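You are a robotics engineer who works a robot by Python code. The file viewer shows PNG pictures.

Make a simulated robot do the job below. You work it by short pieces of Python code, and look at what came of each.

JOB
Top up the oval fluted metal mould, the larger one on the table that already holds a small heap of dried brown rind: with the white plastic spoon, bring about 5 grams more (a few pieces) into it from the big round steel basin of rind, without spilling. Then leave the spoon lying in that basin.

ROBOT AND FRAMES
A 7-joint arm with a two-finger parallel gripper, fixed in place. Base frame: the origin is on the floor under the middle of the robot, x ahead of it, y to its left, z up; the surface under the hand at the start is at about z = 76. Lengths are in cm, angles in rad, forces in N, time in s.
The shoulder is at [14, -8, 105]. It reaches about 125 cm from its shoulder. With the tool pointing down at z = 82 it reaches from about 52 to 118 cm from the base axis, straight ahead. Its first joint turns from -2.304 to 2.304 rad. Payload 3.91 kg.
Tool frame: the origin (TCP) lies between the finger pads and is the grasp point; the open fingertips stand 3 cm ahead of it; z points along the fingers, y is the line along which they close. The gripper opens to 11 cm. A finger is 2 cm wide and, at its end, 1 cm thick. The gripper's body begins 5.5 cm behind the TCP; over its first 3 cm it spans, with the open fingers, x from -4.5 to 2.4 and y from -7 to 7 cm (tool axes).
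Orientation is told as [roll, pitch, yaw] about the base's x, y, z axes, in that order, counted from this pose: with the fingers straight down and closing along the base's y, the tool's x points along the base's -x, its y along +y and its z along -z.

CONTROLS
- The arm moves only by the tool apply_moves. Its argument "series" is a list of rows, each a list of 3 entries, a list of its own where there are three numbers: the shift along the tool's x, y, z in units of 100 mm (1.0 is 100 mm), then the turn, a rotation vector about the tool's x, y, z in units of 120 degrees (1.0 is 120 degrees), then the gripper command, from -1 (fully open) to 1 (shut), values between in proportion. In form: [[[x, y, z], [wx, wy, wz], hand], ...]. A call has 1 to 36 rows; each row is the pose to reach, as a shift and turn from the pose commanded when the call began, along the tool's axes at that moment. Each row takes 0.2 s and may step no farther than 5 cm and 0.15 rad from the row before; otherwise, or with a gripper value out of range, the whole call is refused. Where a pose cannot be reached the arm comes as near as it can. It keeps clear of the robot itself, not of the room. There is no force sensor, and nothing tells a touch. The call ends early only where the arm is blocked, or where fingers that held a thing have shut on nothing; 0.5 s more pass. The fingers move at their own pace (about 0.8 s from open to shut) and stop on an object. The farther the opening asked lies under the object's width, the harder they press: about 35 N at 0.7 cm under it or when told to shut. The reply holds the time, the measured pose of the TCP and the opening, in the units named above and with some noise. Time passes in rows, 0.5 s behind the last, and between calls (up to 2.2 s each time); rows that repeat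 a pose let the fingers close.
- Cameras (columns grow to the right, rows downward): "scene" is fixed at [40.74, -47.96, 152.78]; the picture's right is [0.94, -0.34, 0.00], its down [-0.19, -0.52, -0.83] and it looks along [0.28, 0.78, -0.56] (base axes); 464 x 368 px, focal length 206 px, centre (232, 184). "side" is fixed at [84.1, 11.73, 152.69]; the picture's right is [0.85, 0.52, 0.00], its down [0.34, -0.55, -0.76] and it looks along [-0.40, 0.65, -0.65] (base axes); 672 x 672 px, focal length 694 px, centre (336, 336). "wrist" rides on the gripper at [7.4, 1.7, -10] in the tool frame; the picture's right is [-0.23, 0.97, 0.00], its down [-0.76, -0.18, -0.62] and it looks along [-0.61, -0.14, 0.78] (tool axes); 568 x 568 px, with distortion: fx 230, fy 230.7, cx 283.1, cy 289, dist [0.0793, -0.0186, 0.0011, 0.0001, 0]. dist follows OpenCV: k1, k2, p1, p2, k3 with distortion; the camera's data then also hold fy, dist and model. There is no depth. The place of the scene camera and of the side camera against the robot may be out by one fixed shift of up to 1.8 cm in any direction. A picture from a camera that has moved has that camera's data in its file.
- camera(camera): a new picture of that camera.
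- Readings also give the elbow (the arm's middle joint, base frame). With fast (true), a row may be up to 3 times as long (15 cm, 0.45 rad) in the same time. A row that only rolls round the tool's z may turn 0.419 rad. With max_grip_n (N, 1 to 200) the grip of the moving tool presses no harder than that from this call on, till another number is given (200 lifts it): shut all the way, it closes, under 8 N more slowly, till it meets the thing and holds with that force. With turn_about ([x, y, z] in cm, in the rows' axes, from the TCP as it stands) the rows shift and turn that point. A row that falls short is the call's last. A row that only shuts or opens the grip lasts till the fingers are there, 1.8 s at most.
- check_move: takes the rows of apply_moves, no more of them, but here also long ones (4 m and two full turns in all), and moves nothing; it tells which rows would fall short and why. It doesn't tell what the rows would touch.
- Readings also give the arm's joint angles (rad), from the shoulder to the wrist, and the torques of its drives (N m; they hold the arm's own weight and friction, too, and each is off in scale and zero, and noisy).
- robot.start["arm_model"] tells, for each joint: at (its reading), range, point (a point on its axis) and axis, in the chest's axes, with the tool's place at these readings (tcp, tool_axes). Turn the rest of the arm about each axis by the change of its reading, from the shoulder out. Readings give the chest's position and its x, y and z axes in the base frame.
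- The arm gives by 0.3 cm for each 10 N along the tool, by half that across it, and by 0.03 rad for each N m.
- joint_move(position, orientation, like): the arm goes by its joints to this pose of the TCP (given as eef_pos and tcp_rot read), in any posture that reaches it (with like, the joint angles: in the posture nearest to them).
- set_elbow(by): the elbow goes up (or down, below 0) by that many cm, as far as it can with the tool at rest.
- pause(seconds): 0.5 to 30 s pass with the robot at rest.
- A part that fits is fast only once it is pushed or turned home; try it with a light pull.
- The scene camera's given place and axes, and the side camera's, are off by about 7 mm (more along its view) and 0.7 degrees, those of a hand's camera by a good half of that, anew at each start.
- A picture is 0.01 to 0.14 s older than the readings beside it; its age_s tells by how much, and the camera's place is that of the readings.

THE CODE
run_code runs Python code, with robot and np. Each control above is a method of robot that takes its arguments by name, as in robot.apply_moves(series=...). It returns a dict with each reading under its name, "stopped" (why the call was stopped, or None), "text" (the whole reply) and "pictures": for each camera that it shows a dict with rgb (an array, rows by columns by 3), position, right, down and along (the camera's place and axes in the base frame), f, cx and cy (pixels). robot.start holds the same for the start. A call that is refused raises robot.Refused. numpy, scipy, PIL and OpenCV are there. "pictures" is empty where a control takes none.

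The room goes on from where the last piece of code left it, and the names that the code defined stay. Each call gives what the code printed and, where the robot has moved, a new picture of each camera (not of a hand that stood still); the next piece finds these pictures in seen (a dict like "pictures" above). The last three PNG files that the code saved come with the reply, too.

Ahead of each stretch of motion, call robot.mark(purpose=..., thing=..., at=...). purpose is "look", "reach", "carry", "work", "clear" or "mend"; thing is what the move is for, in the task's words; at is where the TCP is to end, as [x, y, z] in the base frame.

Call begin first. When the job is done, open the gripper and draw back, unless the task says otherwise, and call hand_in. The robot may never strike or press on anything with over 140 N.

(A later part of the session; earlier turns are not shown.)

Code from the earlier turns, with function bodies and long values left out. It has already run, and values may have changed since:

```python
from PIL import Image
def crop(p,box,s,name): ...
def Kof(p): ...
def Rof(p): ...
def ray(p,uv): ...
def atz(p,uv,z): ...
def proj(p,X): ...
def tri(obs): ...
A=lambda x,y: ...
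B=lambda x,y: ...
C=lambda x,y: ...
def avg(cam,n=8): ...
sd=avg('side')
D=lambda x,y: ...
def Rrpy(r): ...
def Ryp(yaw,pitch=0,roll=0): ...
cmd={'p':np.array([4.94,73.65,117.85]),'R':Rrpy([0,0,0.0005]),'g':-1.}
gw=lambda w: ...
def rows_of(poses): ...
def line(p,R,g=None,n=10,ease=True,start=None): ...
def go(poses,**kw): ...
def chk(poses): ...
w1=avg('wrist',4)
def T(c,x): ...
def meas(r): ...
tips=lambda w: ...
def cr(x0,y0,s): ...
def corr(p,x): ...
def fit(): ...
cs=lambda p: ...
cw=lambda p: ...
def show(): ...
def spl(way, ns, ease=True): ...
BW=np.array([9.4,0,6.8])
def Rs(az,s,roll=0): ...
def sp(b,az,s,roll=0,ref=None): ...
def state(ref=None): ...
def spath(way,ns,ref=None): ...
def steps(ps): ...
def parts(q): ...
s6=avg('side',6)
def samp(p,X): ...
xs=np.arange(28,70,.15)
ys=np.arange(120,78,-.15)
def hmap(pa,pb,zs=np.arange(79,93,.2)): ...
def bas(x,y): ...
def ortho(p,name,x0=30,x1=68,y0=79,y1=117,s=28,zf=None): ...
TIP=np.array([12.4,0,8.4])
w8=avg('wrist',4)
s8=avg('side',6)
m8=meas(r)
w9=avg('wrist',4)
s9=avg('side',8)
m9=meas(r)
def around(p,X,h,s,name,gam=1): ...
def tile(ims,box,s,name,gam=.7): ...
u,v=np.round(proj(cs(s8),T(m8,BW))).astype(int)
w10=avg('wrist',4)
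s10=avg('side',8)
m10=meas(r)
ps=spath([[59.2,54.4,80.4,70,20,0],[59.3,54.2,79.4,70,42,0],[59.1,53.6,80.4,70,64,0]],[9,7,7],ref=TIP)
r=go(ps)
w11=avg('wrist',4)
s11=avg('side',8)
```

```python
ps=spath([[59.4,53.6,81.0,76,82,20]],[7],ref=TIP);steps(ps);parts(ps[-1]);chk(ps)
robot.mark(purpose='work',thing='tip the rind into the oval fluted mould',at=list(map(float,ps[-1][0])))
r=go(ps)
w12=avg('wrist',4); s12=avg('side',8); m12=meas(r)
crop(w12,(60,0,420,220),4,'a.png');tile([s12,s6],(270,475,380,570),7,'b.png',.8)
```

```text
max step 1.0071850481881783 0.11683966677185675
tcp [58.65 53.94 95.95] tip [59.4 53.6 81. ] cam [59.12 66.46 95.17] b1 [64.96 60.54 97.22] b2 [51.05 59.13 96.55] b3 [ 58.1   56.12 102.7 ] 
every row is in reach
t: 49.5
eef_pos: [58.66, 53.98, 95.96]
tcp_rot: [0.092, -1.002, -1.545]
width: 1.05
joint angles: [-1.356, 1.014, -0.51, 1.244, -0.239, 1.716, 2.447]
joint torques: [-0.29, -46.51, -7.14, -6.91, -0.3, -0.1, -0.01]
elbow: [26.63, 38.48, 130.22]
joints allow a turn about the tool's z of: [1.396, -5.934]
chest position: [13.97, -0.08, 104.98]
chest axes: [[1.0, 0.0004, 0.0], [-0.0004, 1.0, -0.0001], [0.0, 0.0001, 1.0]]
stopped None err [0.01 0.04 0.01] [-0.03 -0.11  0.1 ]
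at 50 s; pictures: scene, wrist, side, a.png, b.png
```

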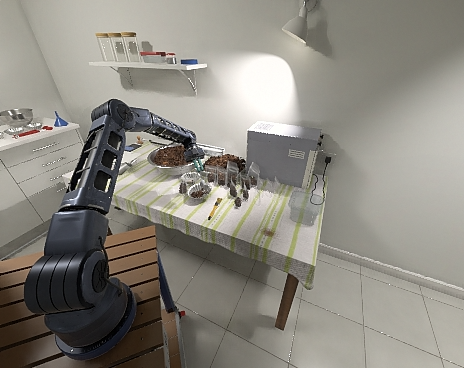

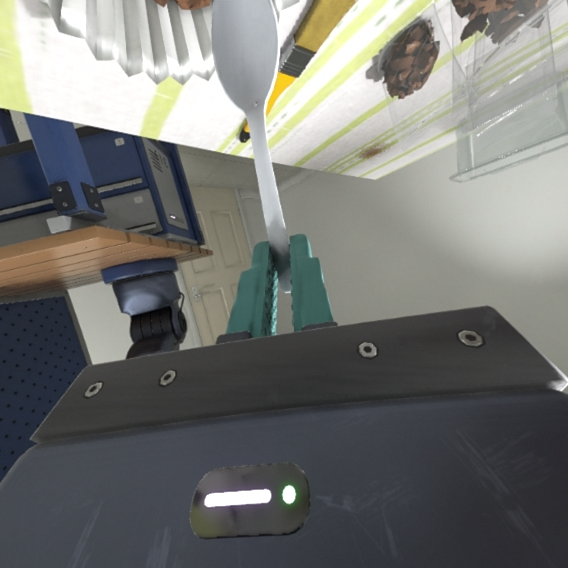

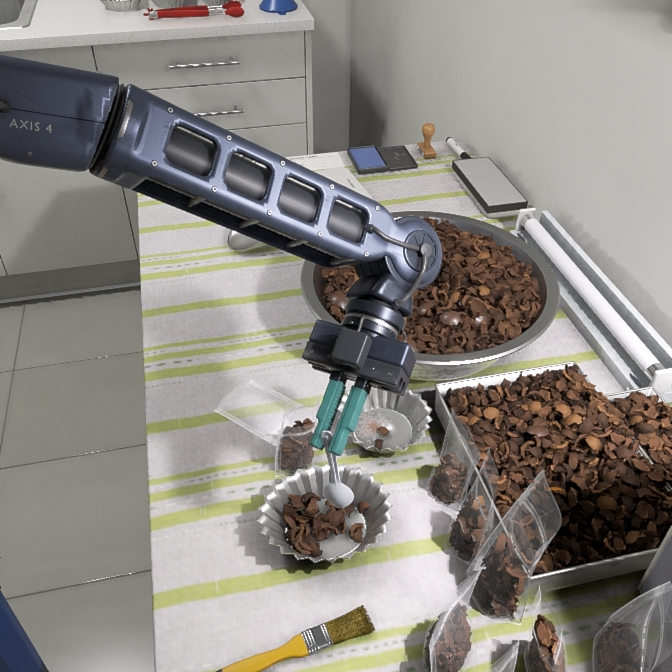

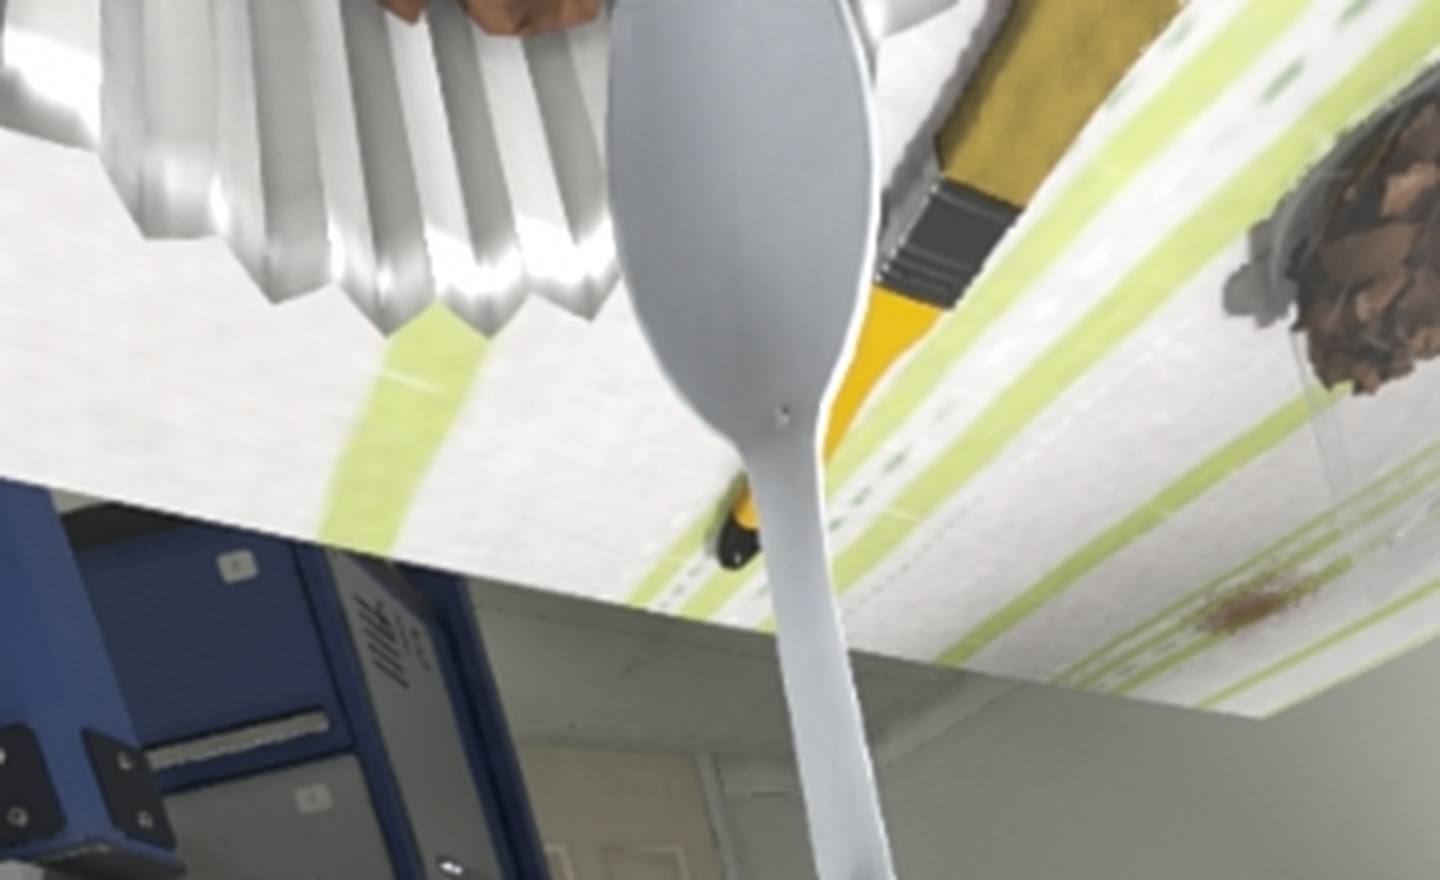

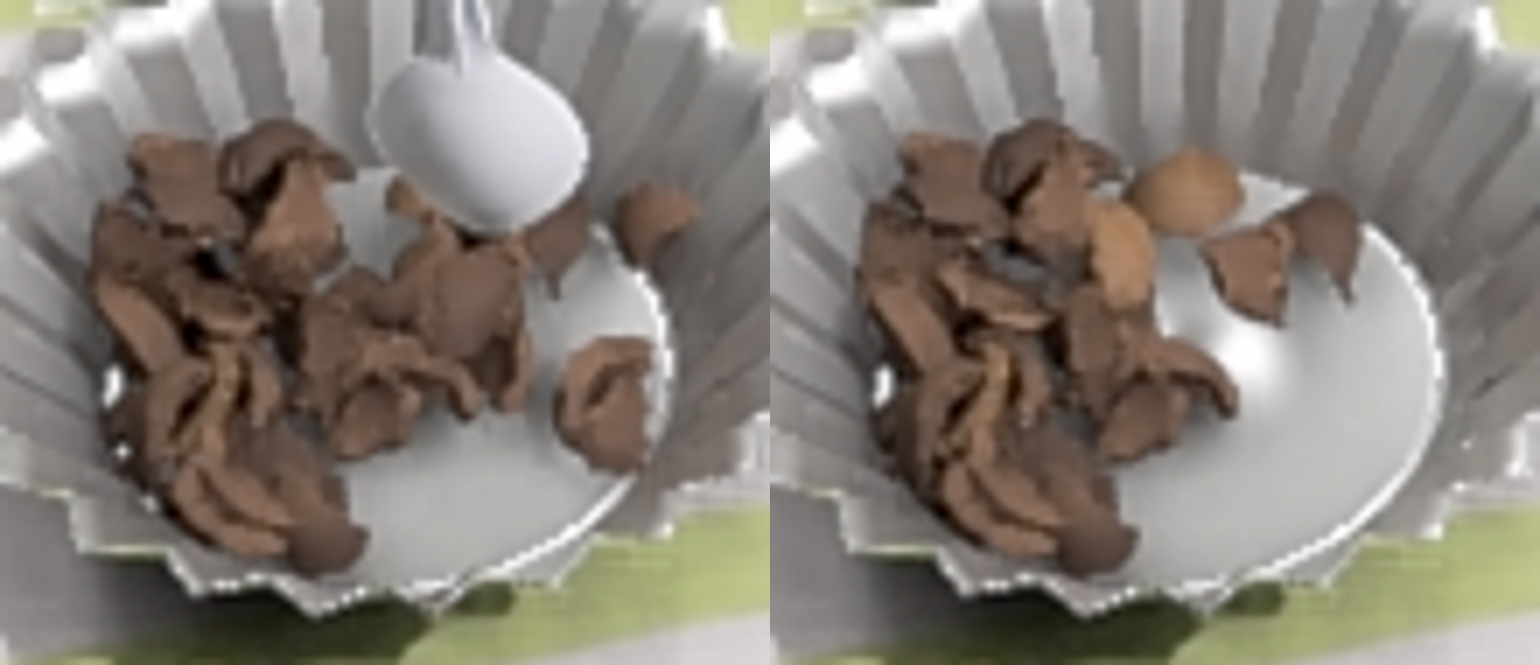

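```python
ps=spath([[58.2,56,86,78,58,10],[54.5,66,91,82,22,0]],[6,8],ref=TIP);steps(ps);parts(ps[-1]);chk(ps)
robot.mark(purpose='carry',thing='white plastic spoon back to the steel basin',at=list(map(float,ps[-1][0])))
r=go(ps)
w13=avg('wrist',8); s13=avg('side',8); m13=meas(r)
around(cw(w13),[57.3,54,77],65,8,'a.png',.8);tile([s13,s6],(270,475,380,570),7,'b.png',.8)
```

```text
max step 1.2623912558953156 0.10650056802174845
tcp [52.72 53.3  98.74] tip [54.5 66.  91. ] cam [ 55.35  59.87 109.11] b1 [ 59.94  54.42 104.36] b2 [ 46.08  56.36 104.36] b3 [ 52.05  48.57 104.  ] 
every row is in reach
t: 53.2
eef_pos: [52.75, 53.36, 98.85]
tcp_rot: [0.004, 0.049, -1.709]
width: 1.05
joint angles: [-1.269, 0.56, -0.356, 1.763, 0.283, 0.82, 2.487]
joint torques: [1.08, -35.42, -1.93, -8.01, 0.47, -0.59, 0.0]
elbow: [24.95, 22.26, 148.6]
joints allow a turn about the tool's z of: [1.047, -6.283]
chest position: [13.97, -0.08, 104.98]
chest axes: [[1.0, 0.0004, 0.0], [-0.0004, 1.0, 0.0], [0.0, 0.0, 1.0]]
stopped None err [0.03 0.06 0.11] [-0.22 -0.2   0.07]
at 53 s; pictures: scene, wrist, side, a.png, b.png
```

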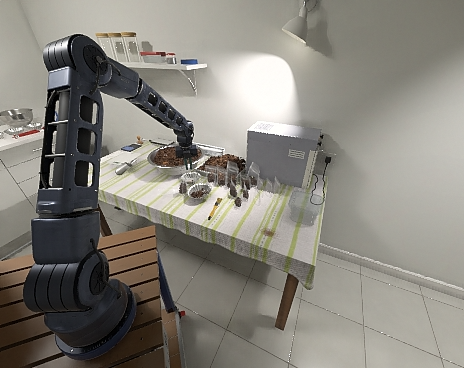

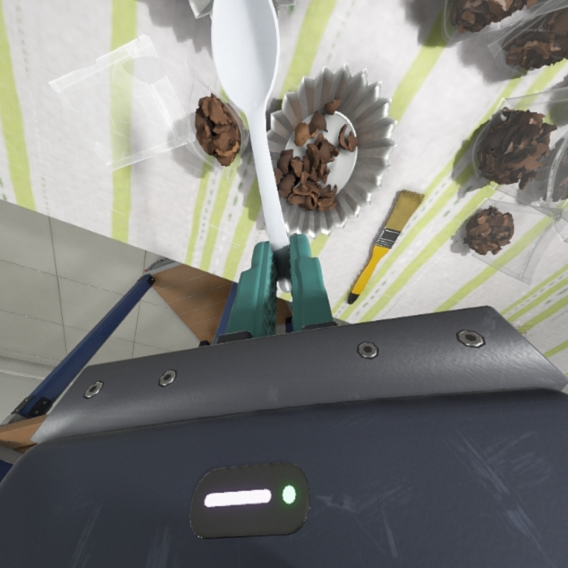

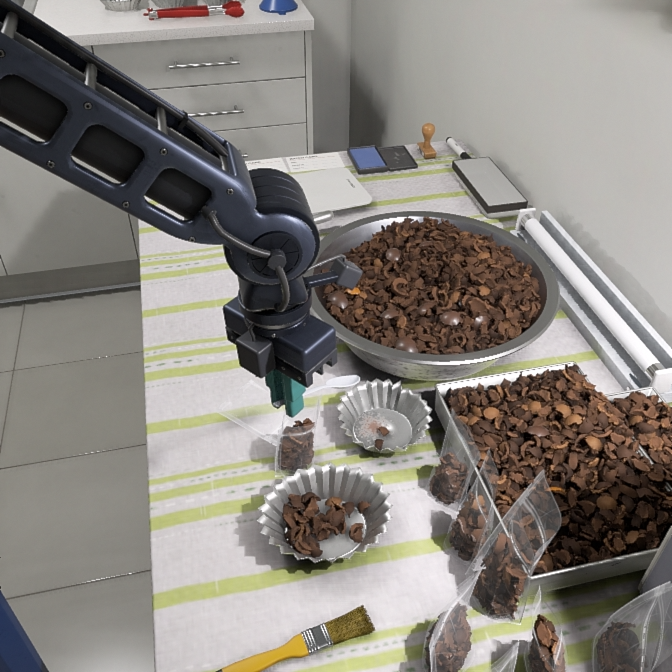

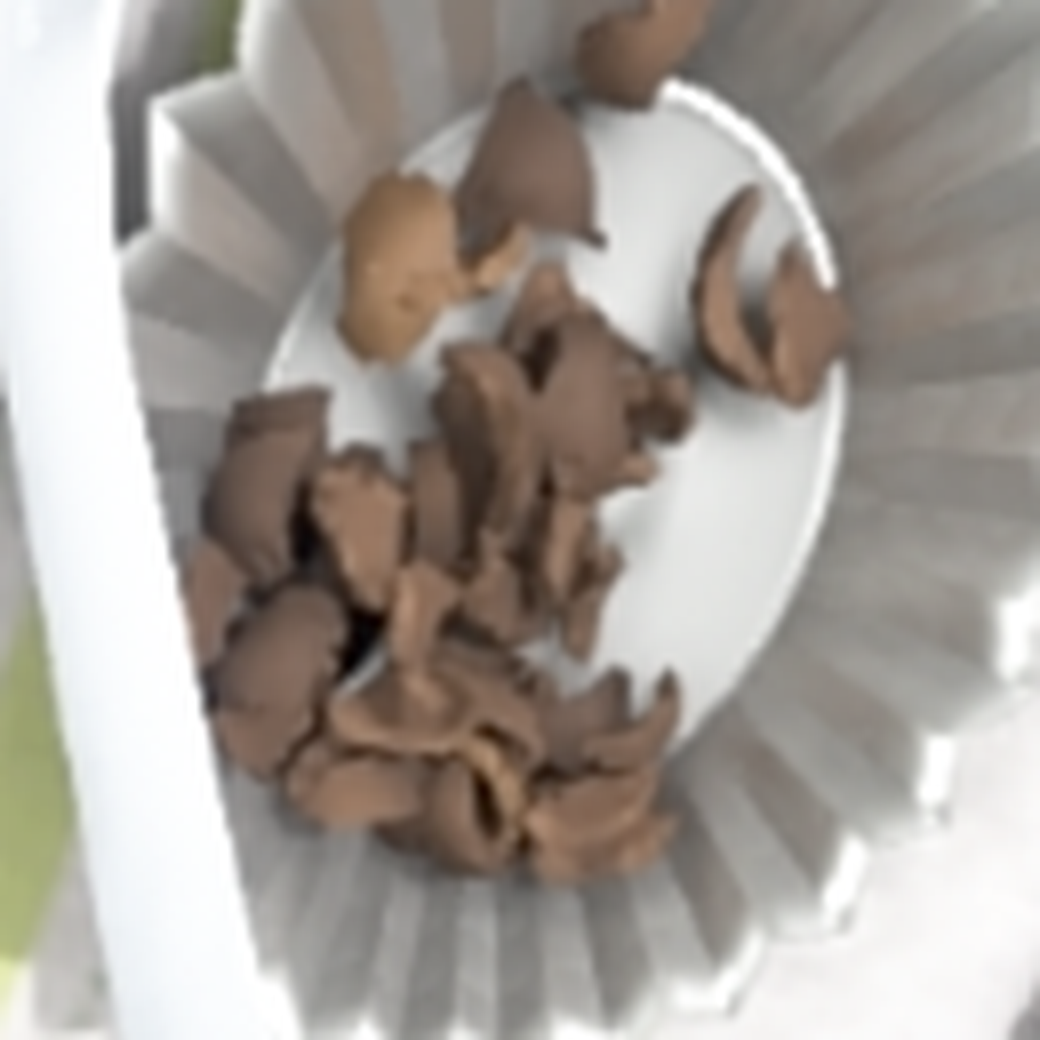

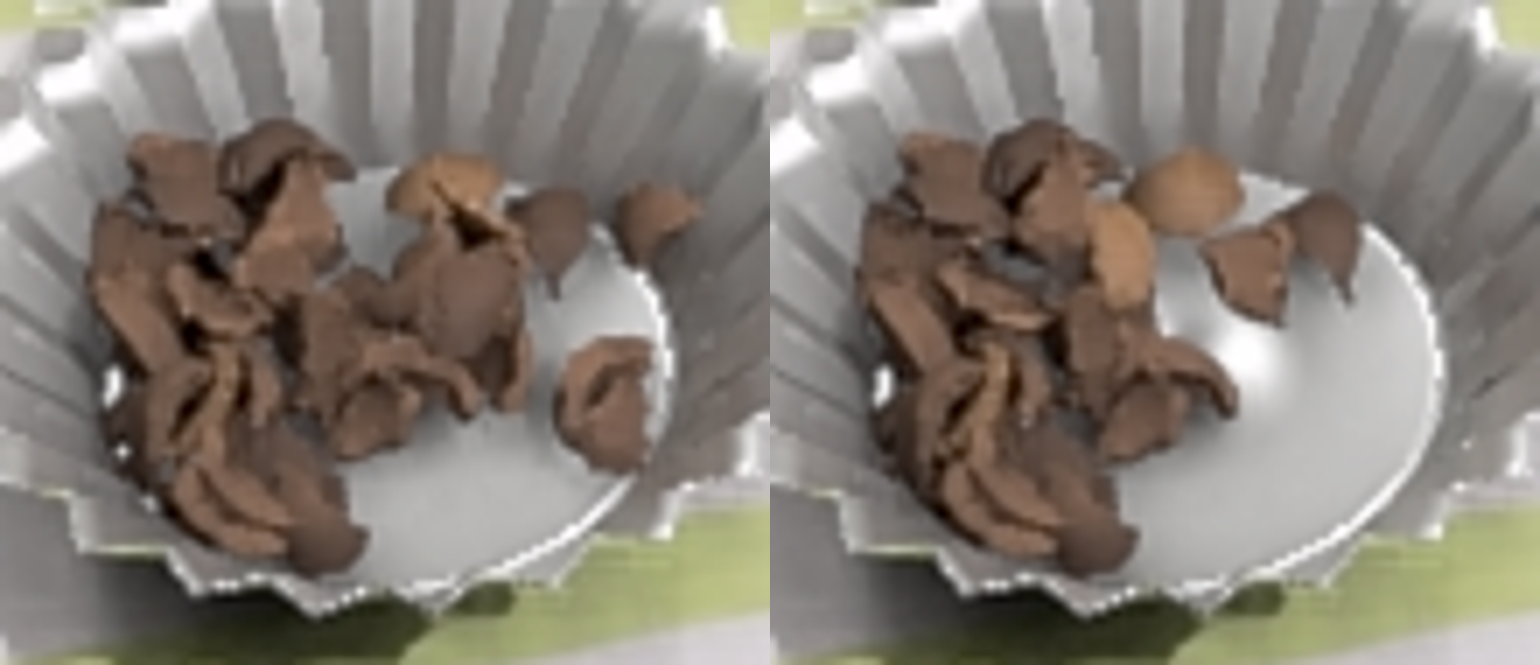

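```python
Z8,Q8=hmap(cw(w8),cs(s10),np.arange(82,91,.2));Z9,Q9=hmap(cw(w9),cs(s10),np.arange(82,91,.2))
Zb=np.where(Q8>Q9,Z8,Z9);Qb=np.maximum(Q8,Q9)
js=range(60,230,10)
print('    ',' '.join('%4.1f'%xs[j] for j in js))
for i in range(50,260,10): print('%4.0f'%ys[i],' '.join('%4.1f'%Zb[i,j] if Qb[i,j]>.45 else '  . ' for j in js))
ortho(cw(w8),'a.png')
```

```text
37.0 38.5 40.0 41.5 43.0 44.5 46.0 47.5 49.0 50.5 52.0 53.5 55.0 56.5 58.0 59.5 61.0
 112 84.8   .    .    .    .    .    .    .    .    .    .  87.8   .    .    .    .    . 
 111 85.4 85.6   .    .    .    .    .    .    .    .    .    .    .    .    .    .  89.8
 109 86.0 86.0   .    .    .    .    .    .    .    .    .    .    .    .    .    .    . 
 108 86.4 86.4 86.2   .    .    .    .    .    .    .    .    .    .    .    .    .    . 
 106 85.4 86.0 86.2 86.2 86.6 87.0 87.2 87.4   .    .    .    .    .    .    .    .    . 
 105 85.6 85.8 86.2 86.4 86.4 87.0 87.2   .    .    .    .    .    .    .    .    .    . 
 103 83.8 85.8 86.0 86.2 86.4   .    .    .    .    .    .    .    .    .    .    .    . 
 102 84.2 84.6 84.6 84.6 84.8   .    .    .    .    .    .    .  87.6   .    .    .    . 
 100 84.4 84.6 84.8 85.0 85.2 85.2 86.2   .    .    .    .  87.4 87.6 87.6 87.6   .    . 
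  99 84.4 84.6 85.0 85.2 85.2 85.4 85.4   .    .    .    .    .  87.6 87.6 87.6 87.6 87.4
  97 84.4 84.4 84.6 84.8 84.8 85.2 85.2 85.2 85.0   .    .    .    .  87.6 87.8 87.6 87.6
  96 84.4 84.4 84.4 84.6 84.8 85.2 85.4 85.4 85.2   .    .    .  86.8 87.0 87.6 87.6 87.6
  94 84.4 84.4 84.4 84.4 84.8 85.4 85.8 85.6 85.4   .    .  86.4 86.6 86.8 87.0 87.6 87.6
  93 84.4 84.4 84.2 84.2 84.4 85.0 85.8 85.6   .    .  85.6 86.2 86.2 86.6 86.8   .    . 
  91 84.4 84.2 84.2 84.2 84.4 84.6 85.0 85.2 85.0 85.2 85.4 85.6 86.0 86.0 85.8   .    . 
  90 84.2 84.2 84.2 84.2 84.2 84.2 84.6 84.8   .  85.0 85.2 85.4 86.0 85.8 85.4 85.4   . 
  88 84.0 84.2 84.2 84.2 84.2 84.0 84.2 84.6   .    .    .  85.0   .  85.6 85.4 85.4 85.0
  87 83.8 84.0 84.2 84.0 83.8 83.8 84.0   .    .    .    .    .  84.4 84.4   .    .  84.6
  85 83.8 83.8 83.6 83.6 83.6 83.8 83.8   .    .    .    .  84.2 84.4 84.4 84.4 84.2   . 
  84 86.0 83.8 83.8 83.6 83.6 83.8 83.8   .    .  86.0 84.0 84.2 84.2 84.2 84.2 90.4   . 
  82 86.2 85.8 83.8 83.8 83.8   .    .    .    .    .  84.0 83.8 84.0 84.2   .  90.4 90.4
at 53 s; pictures: a.png
```

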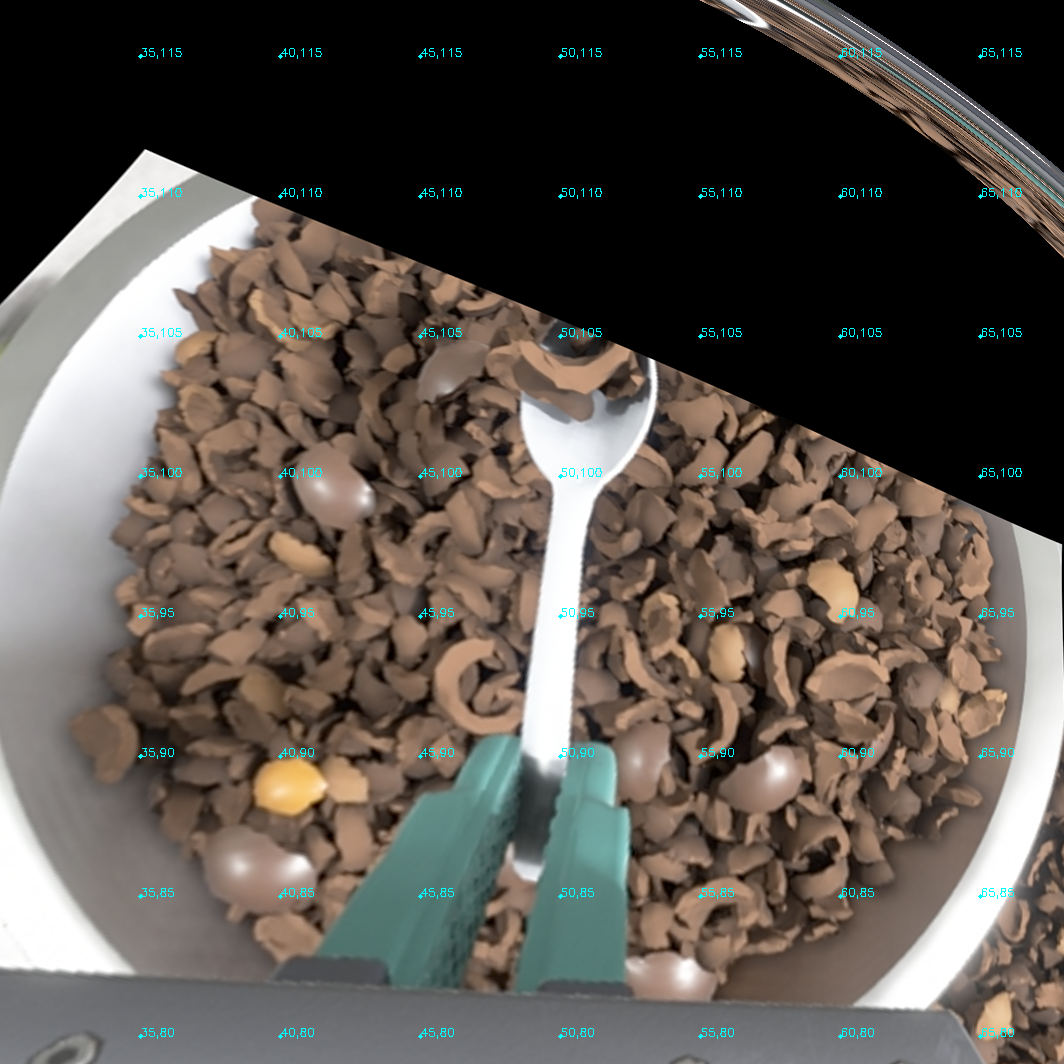

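```python
ps=spath([[51.3,96,91.5,82,4,0],[51,101.2,86.6,82,-2,0]],[13,9],ref=TIP);steps(ps);parts(ps[-1]);chk(ps)
print([float(round(T({'p':q[0],'R':q[1]},[[-1,0,3],[1,0,3]])[:,2].min(),1)) for q in ps])
robot.mark(purpose='carry',thing='white plastic spoon into the steel basin',at=list(map(float,ps[-1][0])))
r=go(ps)
w14=avg('wrist',4); s14=avg('side',4); m14=meas(r)
crop(w14,(120,0,400,320),4,'a.png');crop(s14,(290,190,580,400),4,'b.png')
```

```text
max step 3.104447391985217 0.032953267628650605
tcp [48.93 86.48 88.45] tip [ 51.  101.2  86.6] cam [ 50.9   88.28 100.72] b1 [55.81 85.15 94.45] b2 [41.95 87.1  94.45] b3 [48.03 80.04 91.31] 
every row is in reach
[95.6, 95.5, 95.3, 95.0, 94.7, 94.3, 93.9, 93.5, 93.1, 92.7, 92.3, 92.0, 91.7, 91.3, 90.7, 89.8, 88.8, 87.8, 86.8, 86.1, 85.5, 85.3]
t: 58.0
eef_pos: [48.97, 86.72, 88.53]
tcp_rot: [0.004, 0.47, -1.71]
width: 1.05
joint angles: [-1.3, 1.004, -0.199, 1.162, 0.489, 0.567, 2.581]
joint torques: [1.36, -46.42, -0.43, -9.73, 0.43, -0.94, 0.14]
elbow: [27.7, 37.88, 130.37]
joints allow a turn about the tool's z of: [0.698, -6.283]
chest position: [13.97, -0.08, 104.98]
chest axes: [[1.0, 0.0004, 0.0], [-0.0004, 1.0, -0.0001], [0.0, 0.0001, 1.0]]
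stopped None err [0.04 0.24 0.08] [-0.1  -0.19 -0.08]
at 58 s; pictures: scene, wrist, side, a.png, b.png
```

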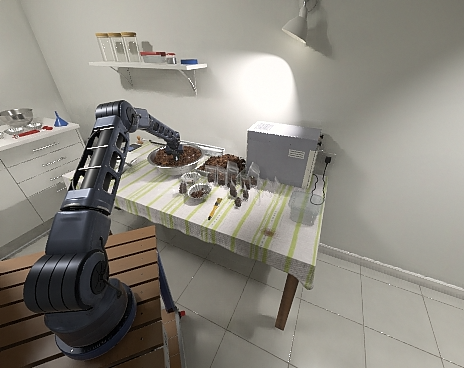

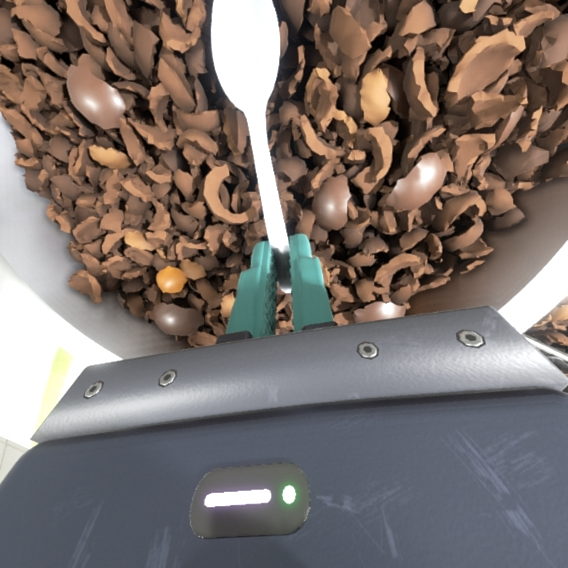

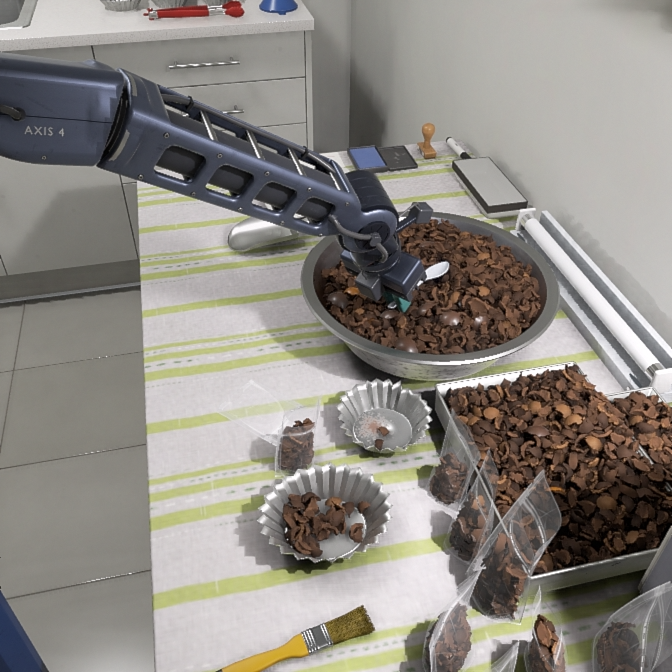

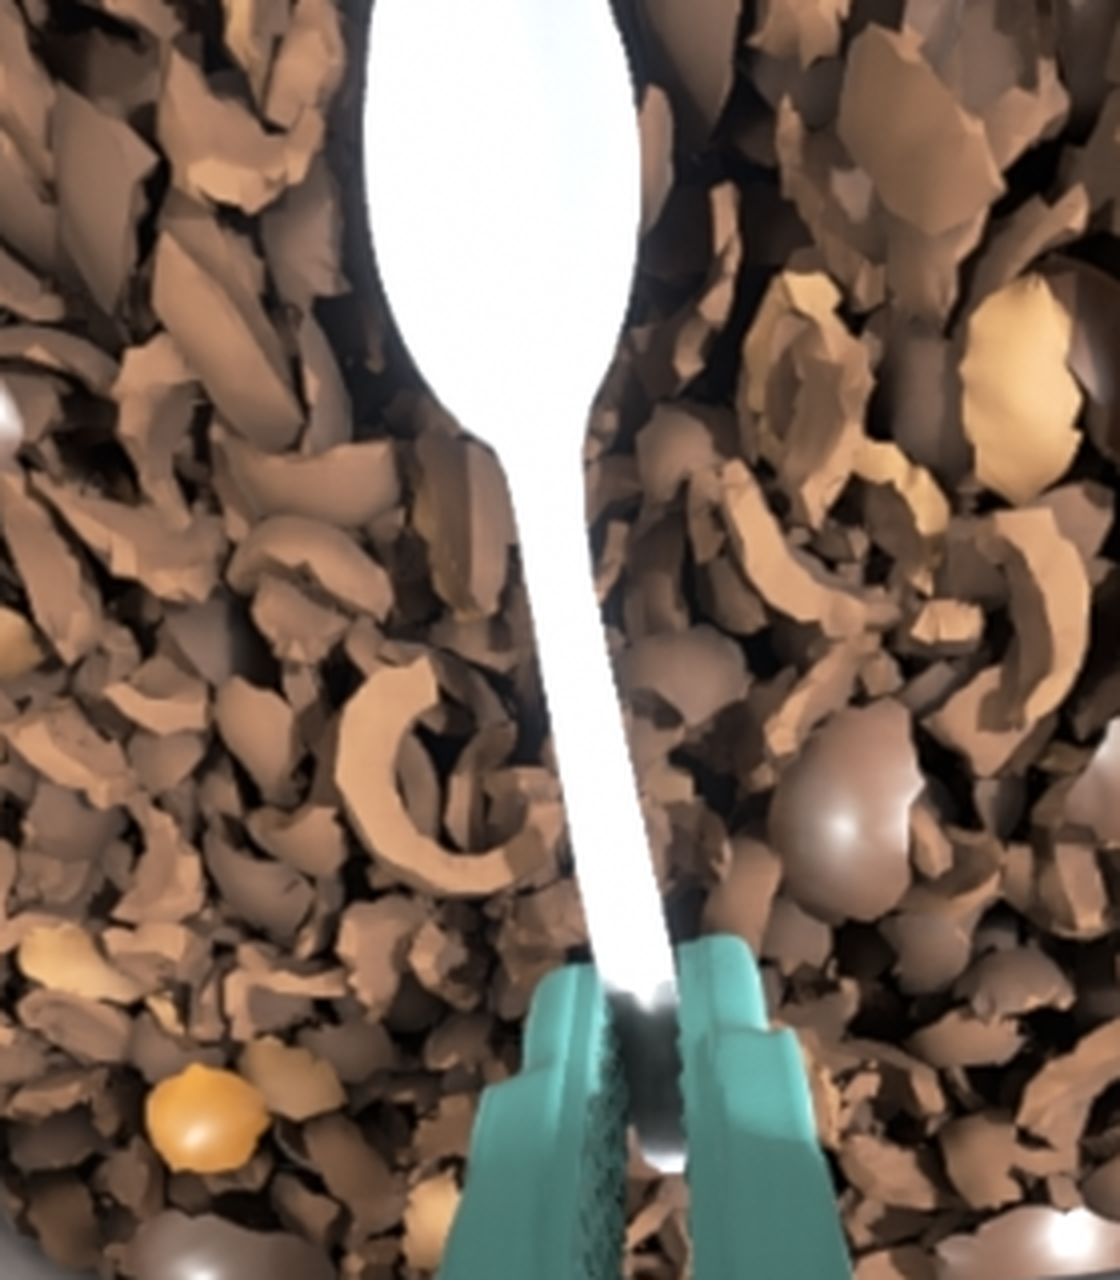

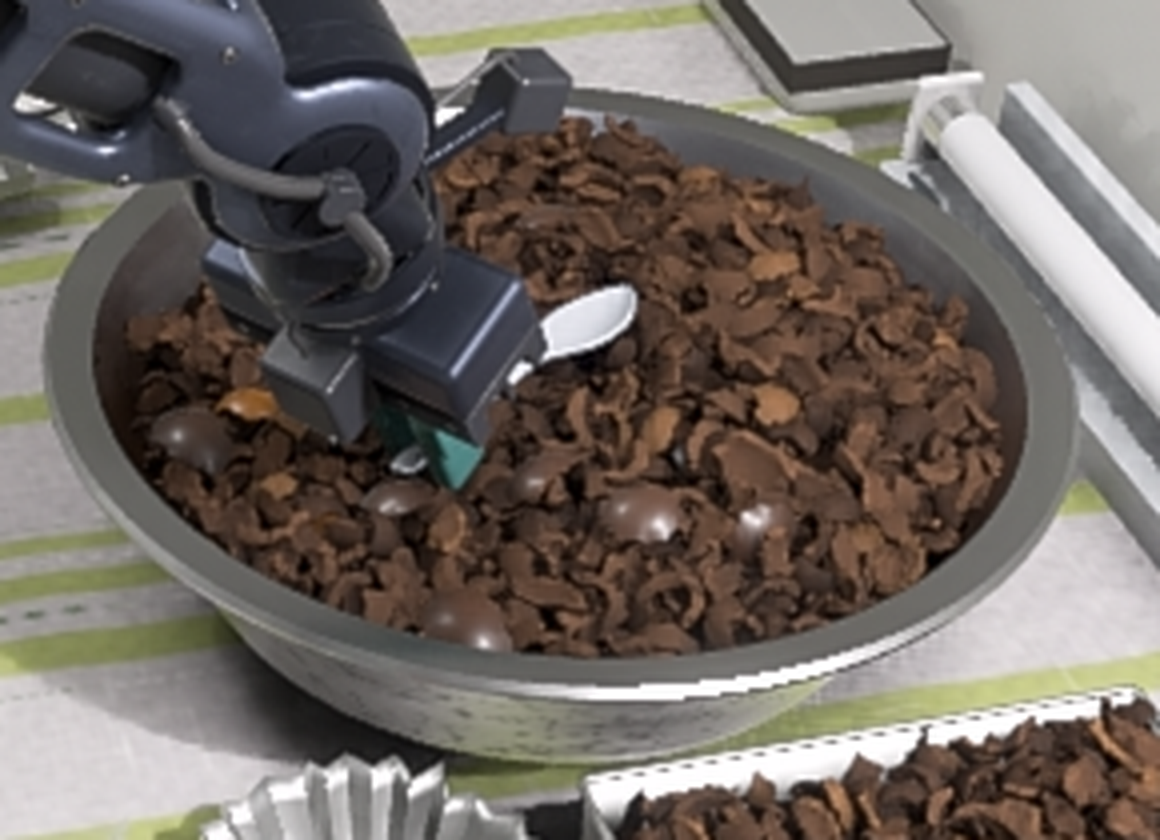

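```python
p0=cmd['p']+[0,0,-.4];R=cmd['R'];pe=np.array([45,75,108.])
ps=line(p0,R,1,n=2)+[(p0,R,gw(3.0)),(p0,R,gw(3.0))]
sv=dict(cmd);cmd.update(p=p0,g=gw(3.0))
ps+=spl([(p0+[-.2,-1.5,5],R,gw(3.2)),(pe,Rs(84,6),-1)],[5,11]);cmd.update(sv)
steps(ps);chk(ps)
robot.mark(purpose='clear',thing='white plastic spoon',at=list(map(float,pe)))
r=go(ps)
w15=avg('wrist',4); s15=avg('side',6)
tile([s15,sd],(200,190,600,672),2,'a.png',1)
```

```text
max step 2.259842293176563 0.01957185364751857
every row is in reach
t: 63.1
eef_pos: [45.16, 75.08, 108.05]
tcp_rot: [-0.003, 0.335, -1.678]
width: 10.84
joint angles: [-1.381, 0.651, -0.297, 1.405, 0.38, 0.815, 2.627]
joint torques: [0.29, -40.8, -2.2, -11.2, 0.5, -0.94, -0.17]
elbow: [22.11, 27.43, 145.51]
joints allow a turn about the tool's z of: [0.698, -6.283]
chest position: [13.97, -0.08, 104.98]
chest axes: [[1.0, 0.0004, 0.0], [-0.0004, 1.0, -0.0001], [0.0, 0.0001, 1.0]]
stopped None err [0.16 0.08 0.05] [ 0.21  0.14 -0.09]
at 63 s; pictures: scene, wrist, side, a.png
```

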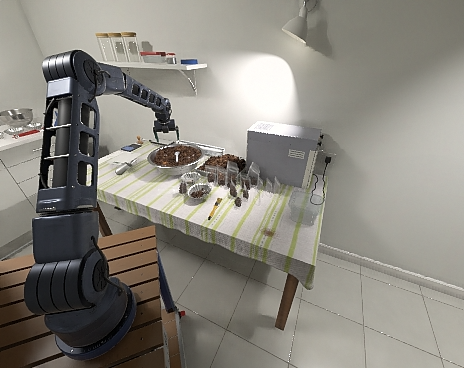

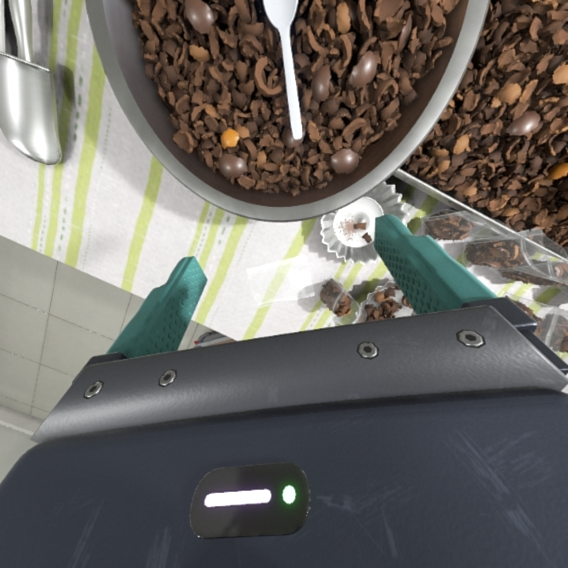

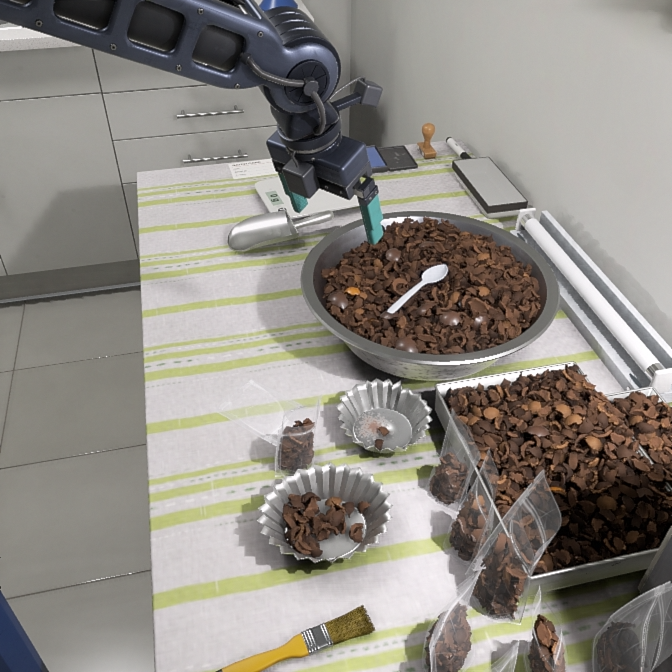

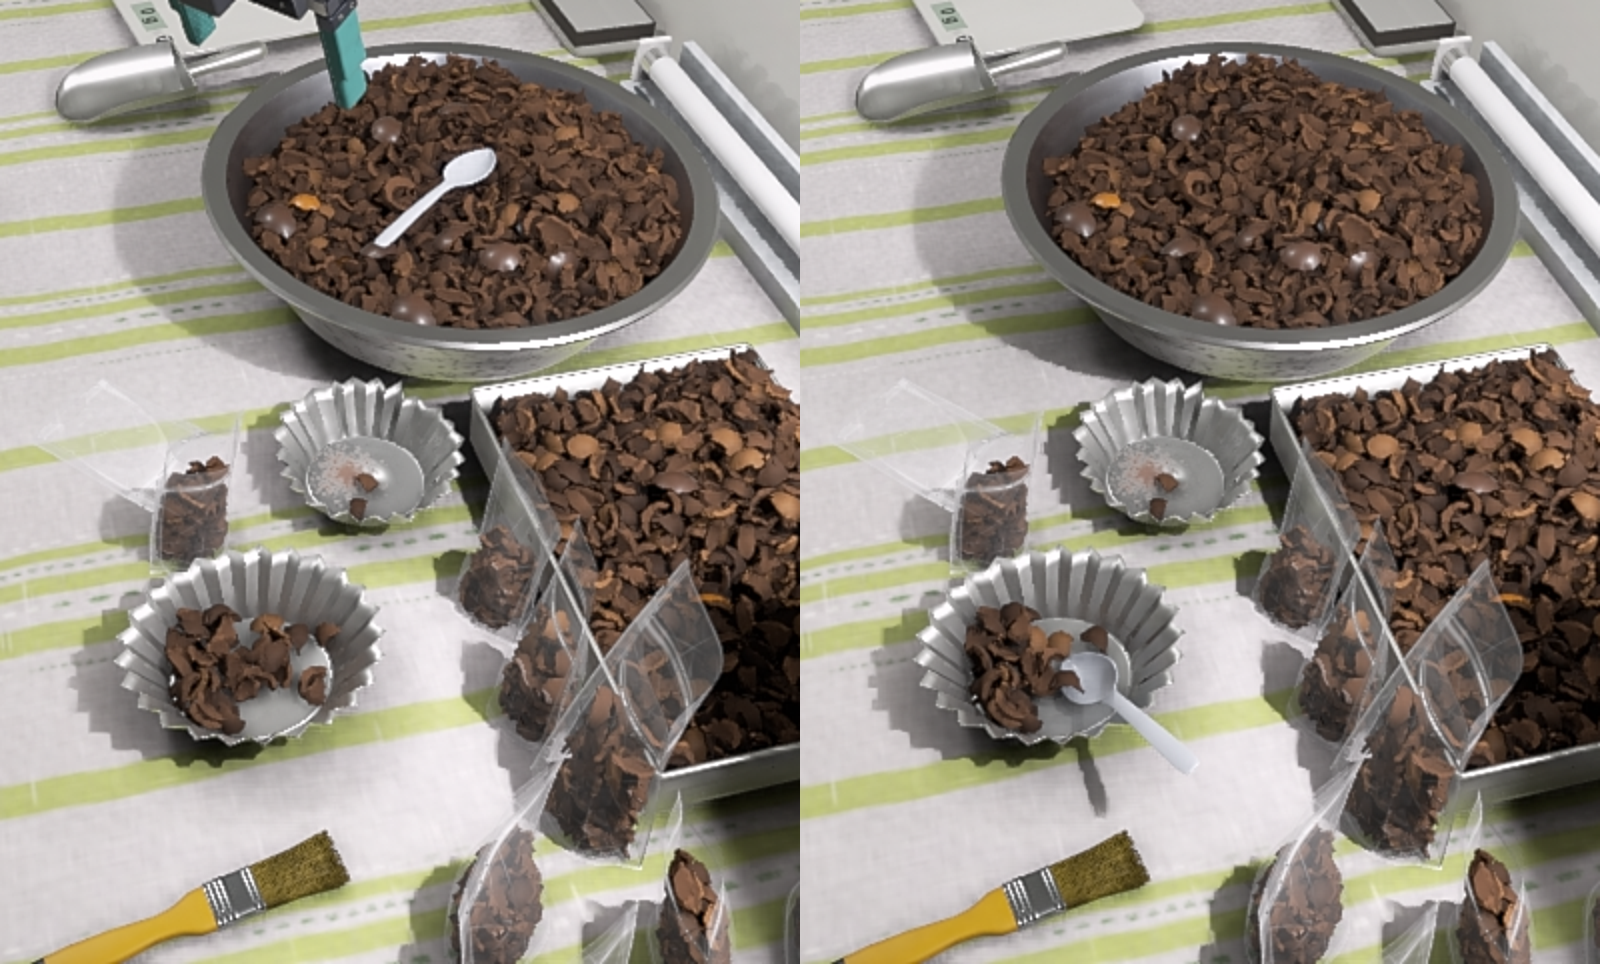

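Request:
hand_in()

```text
Handed in.
```

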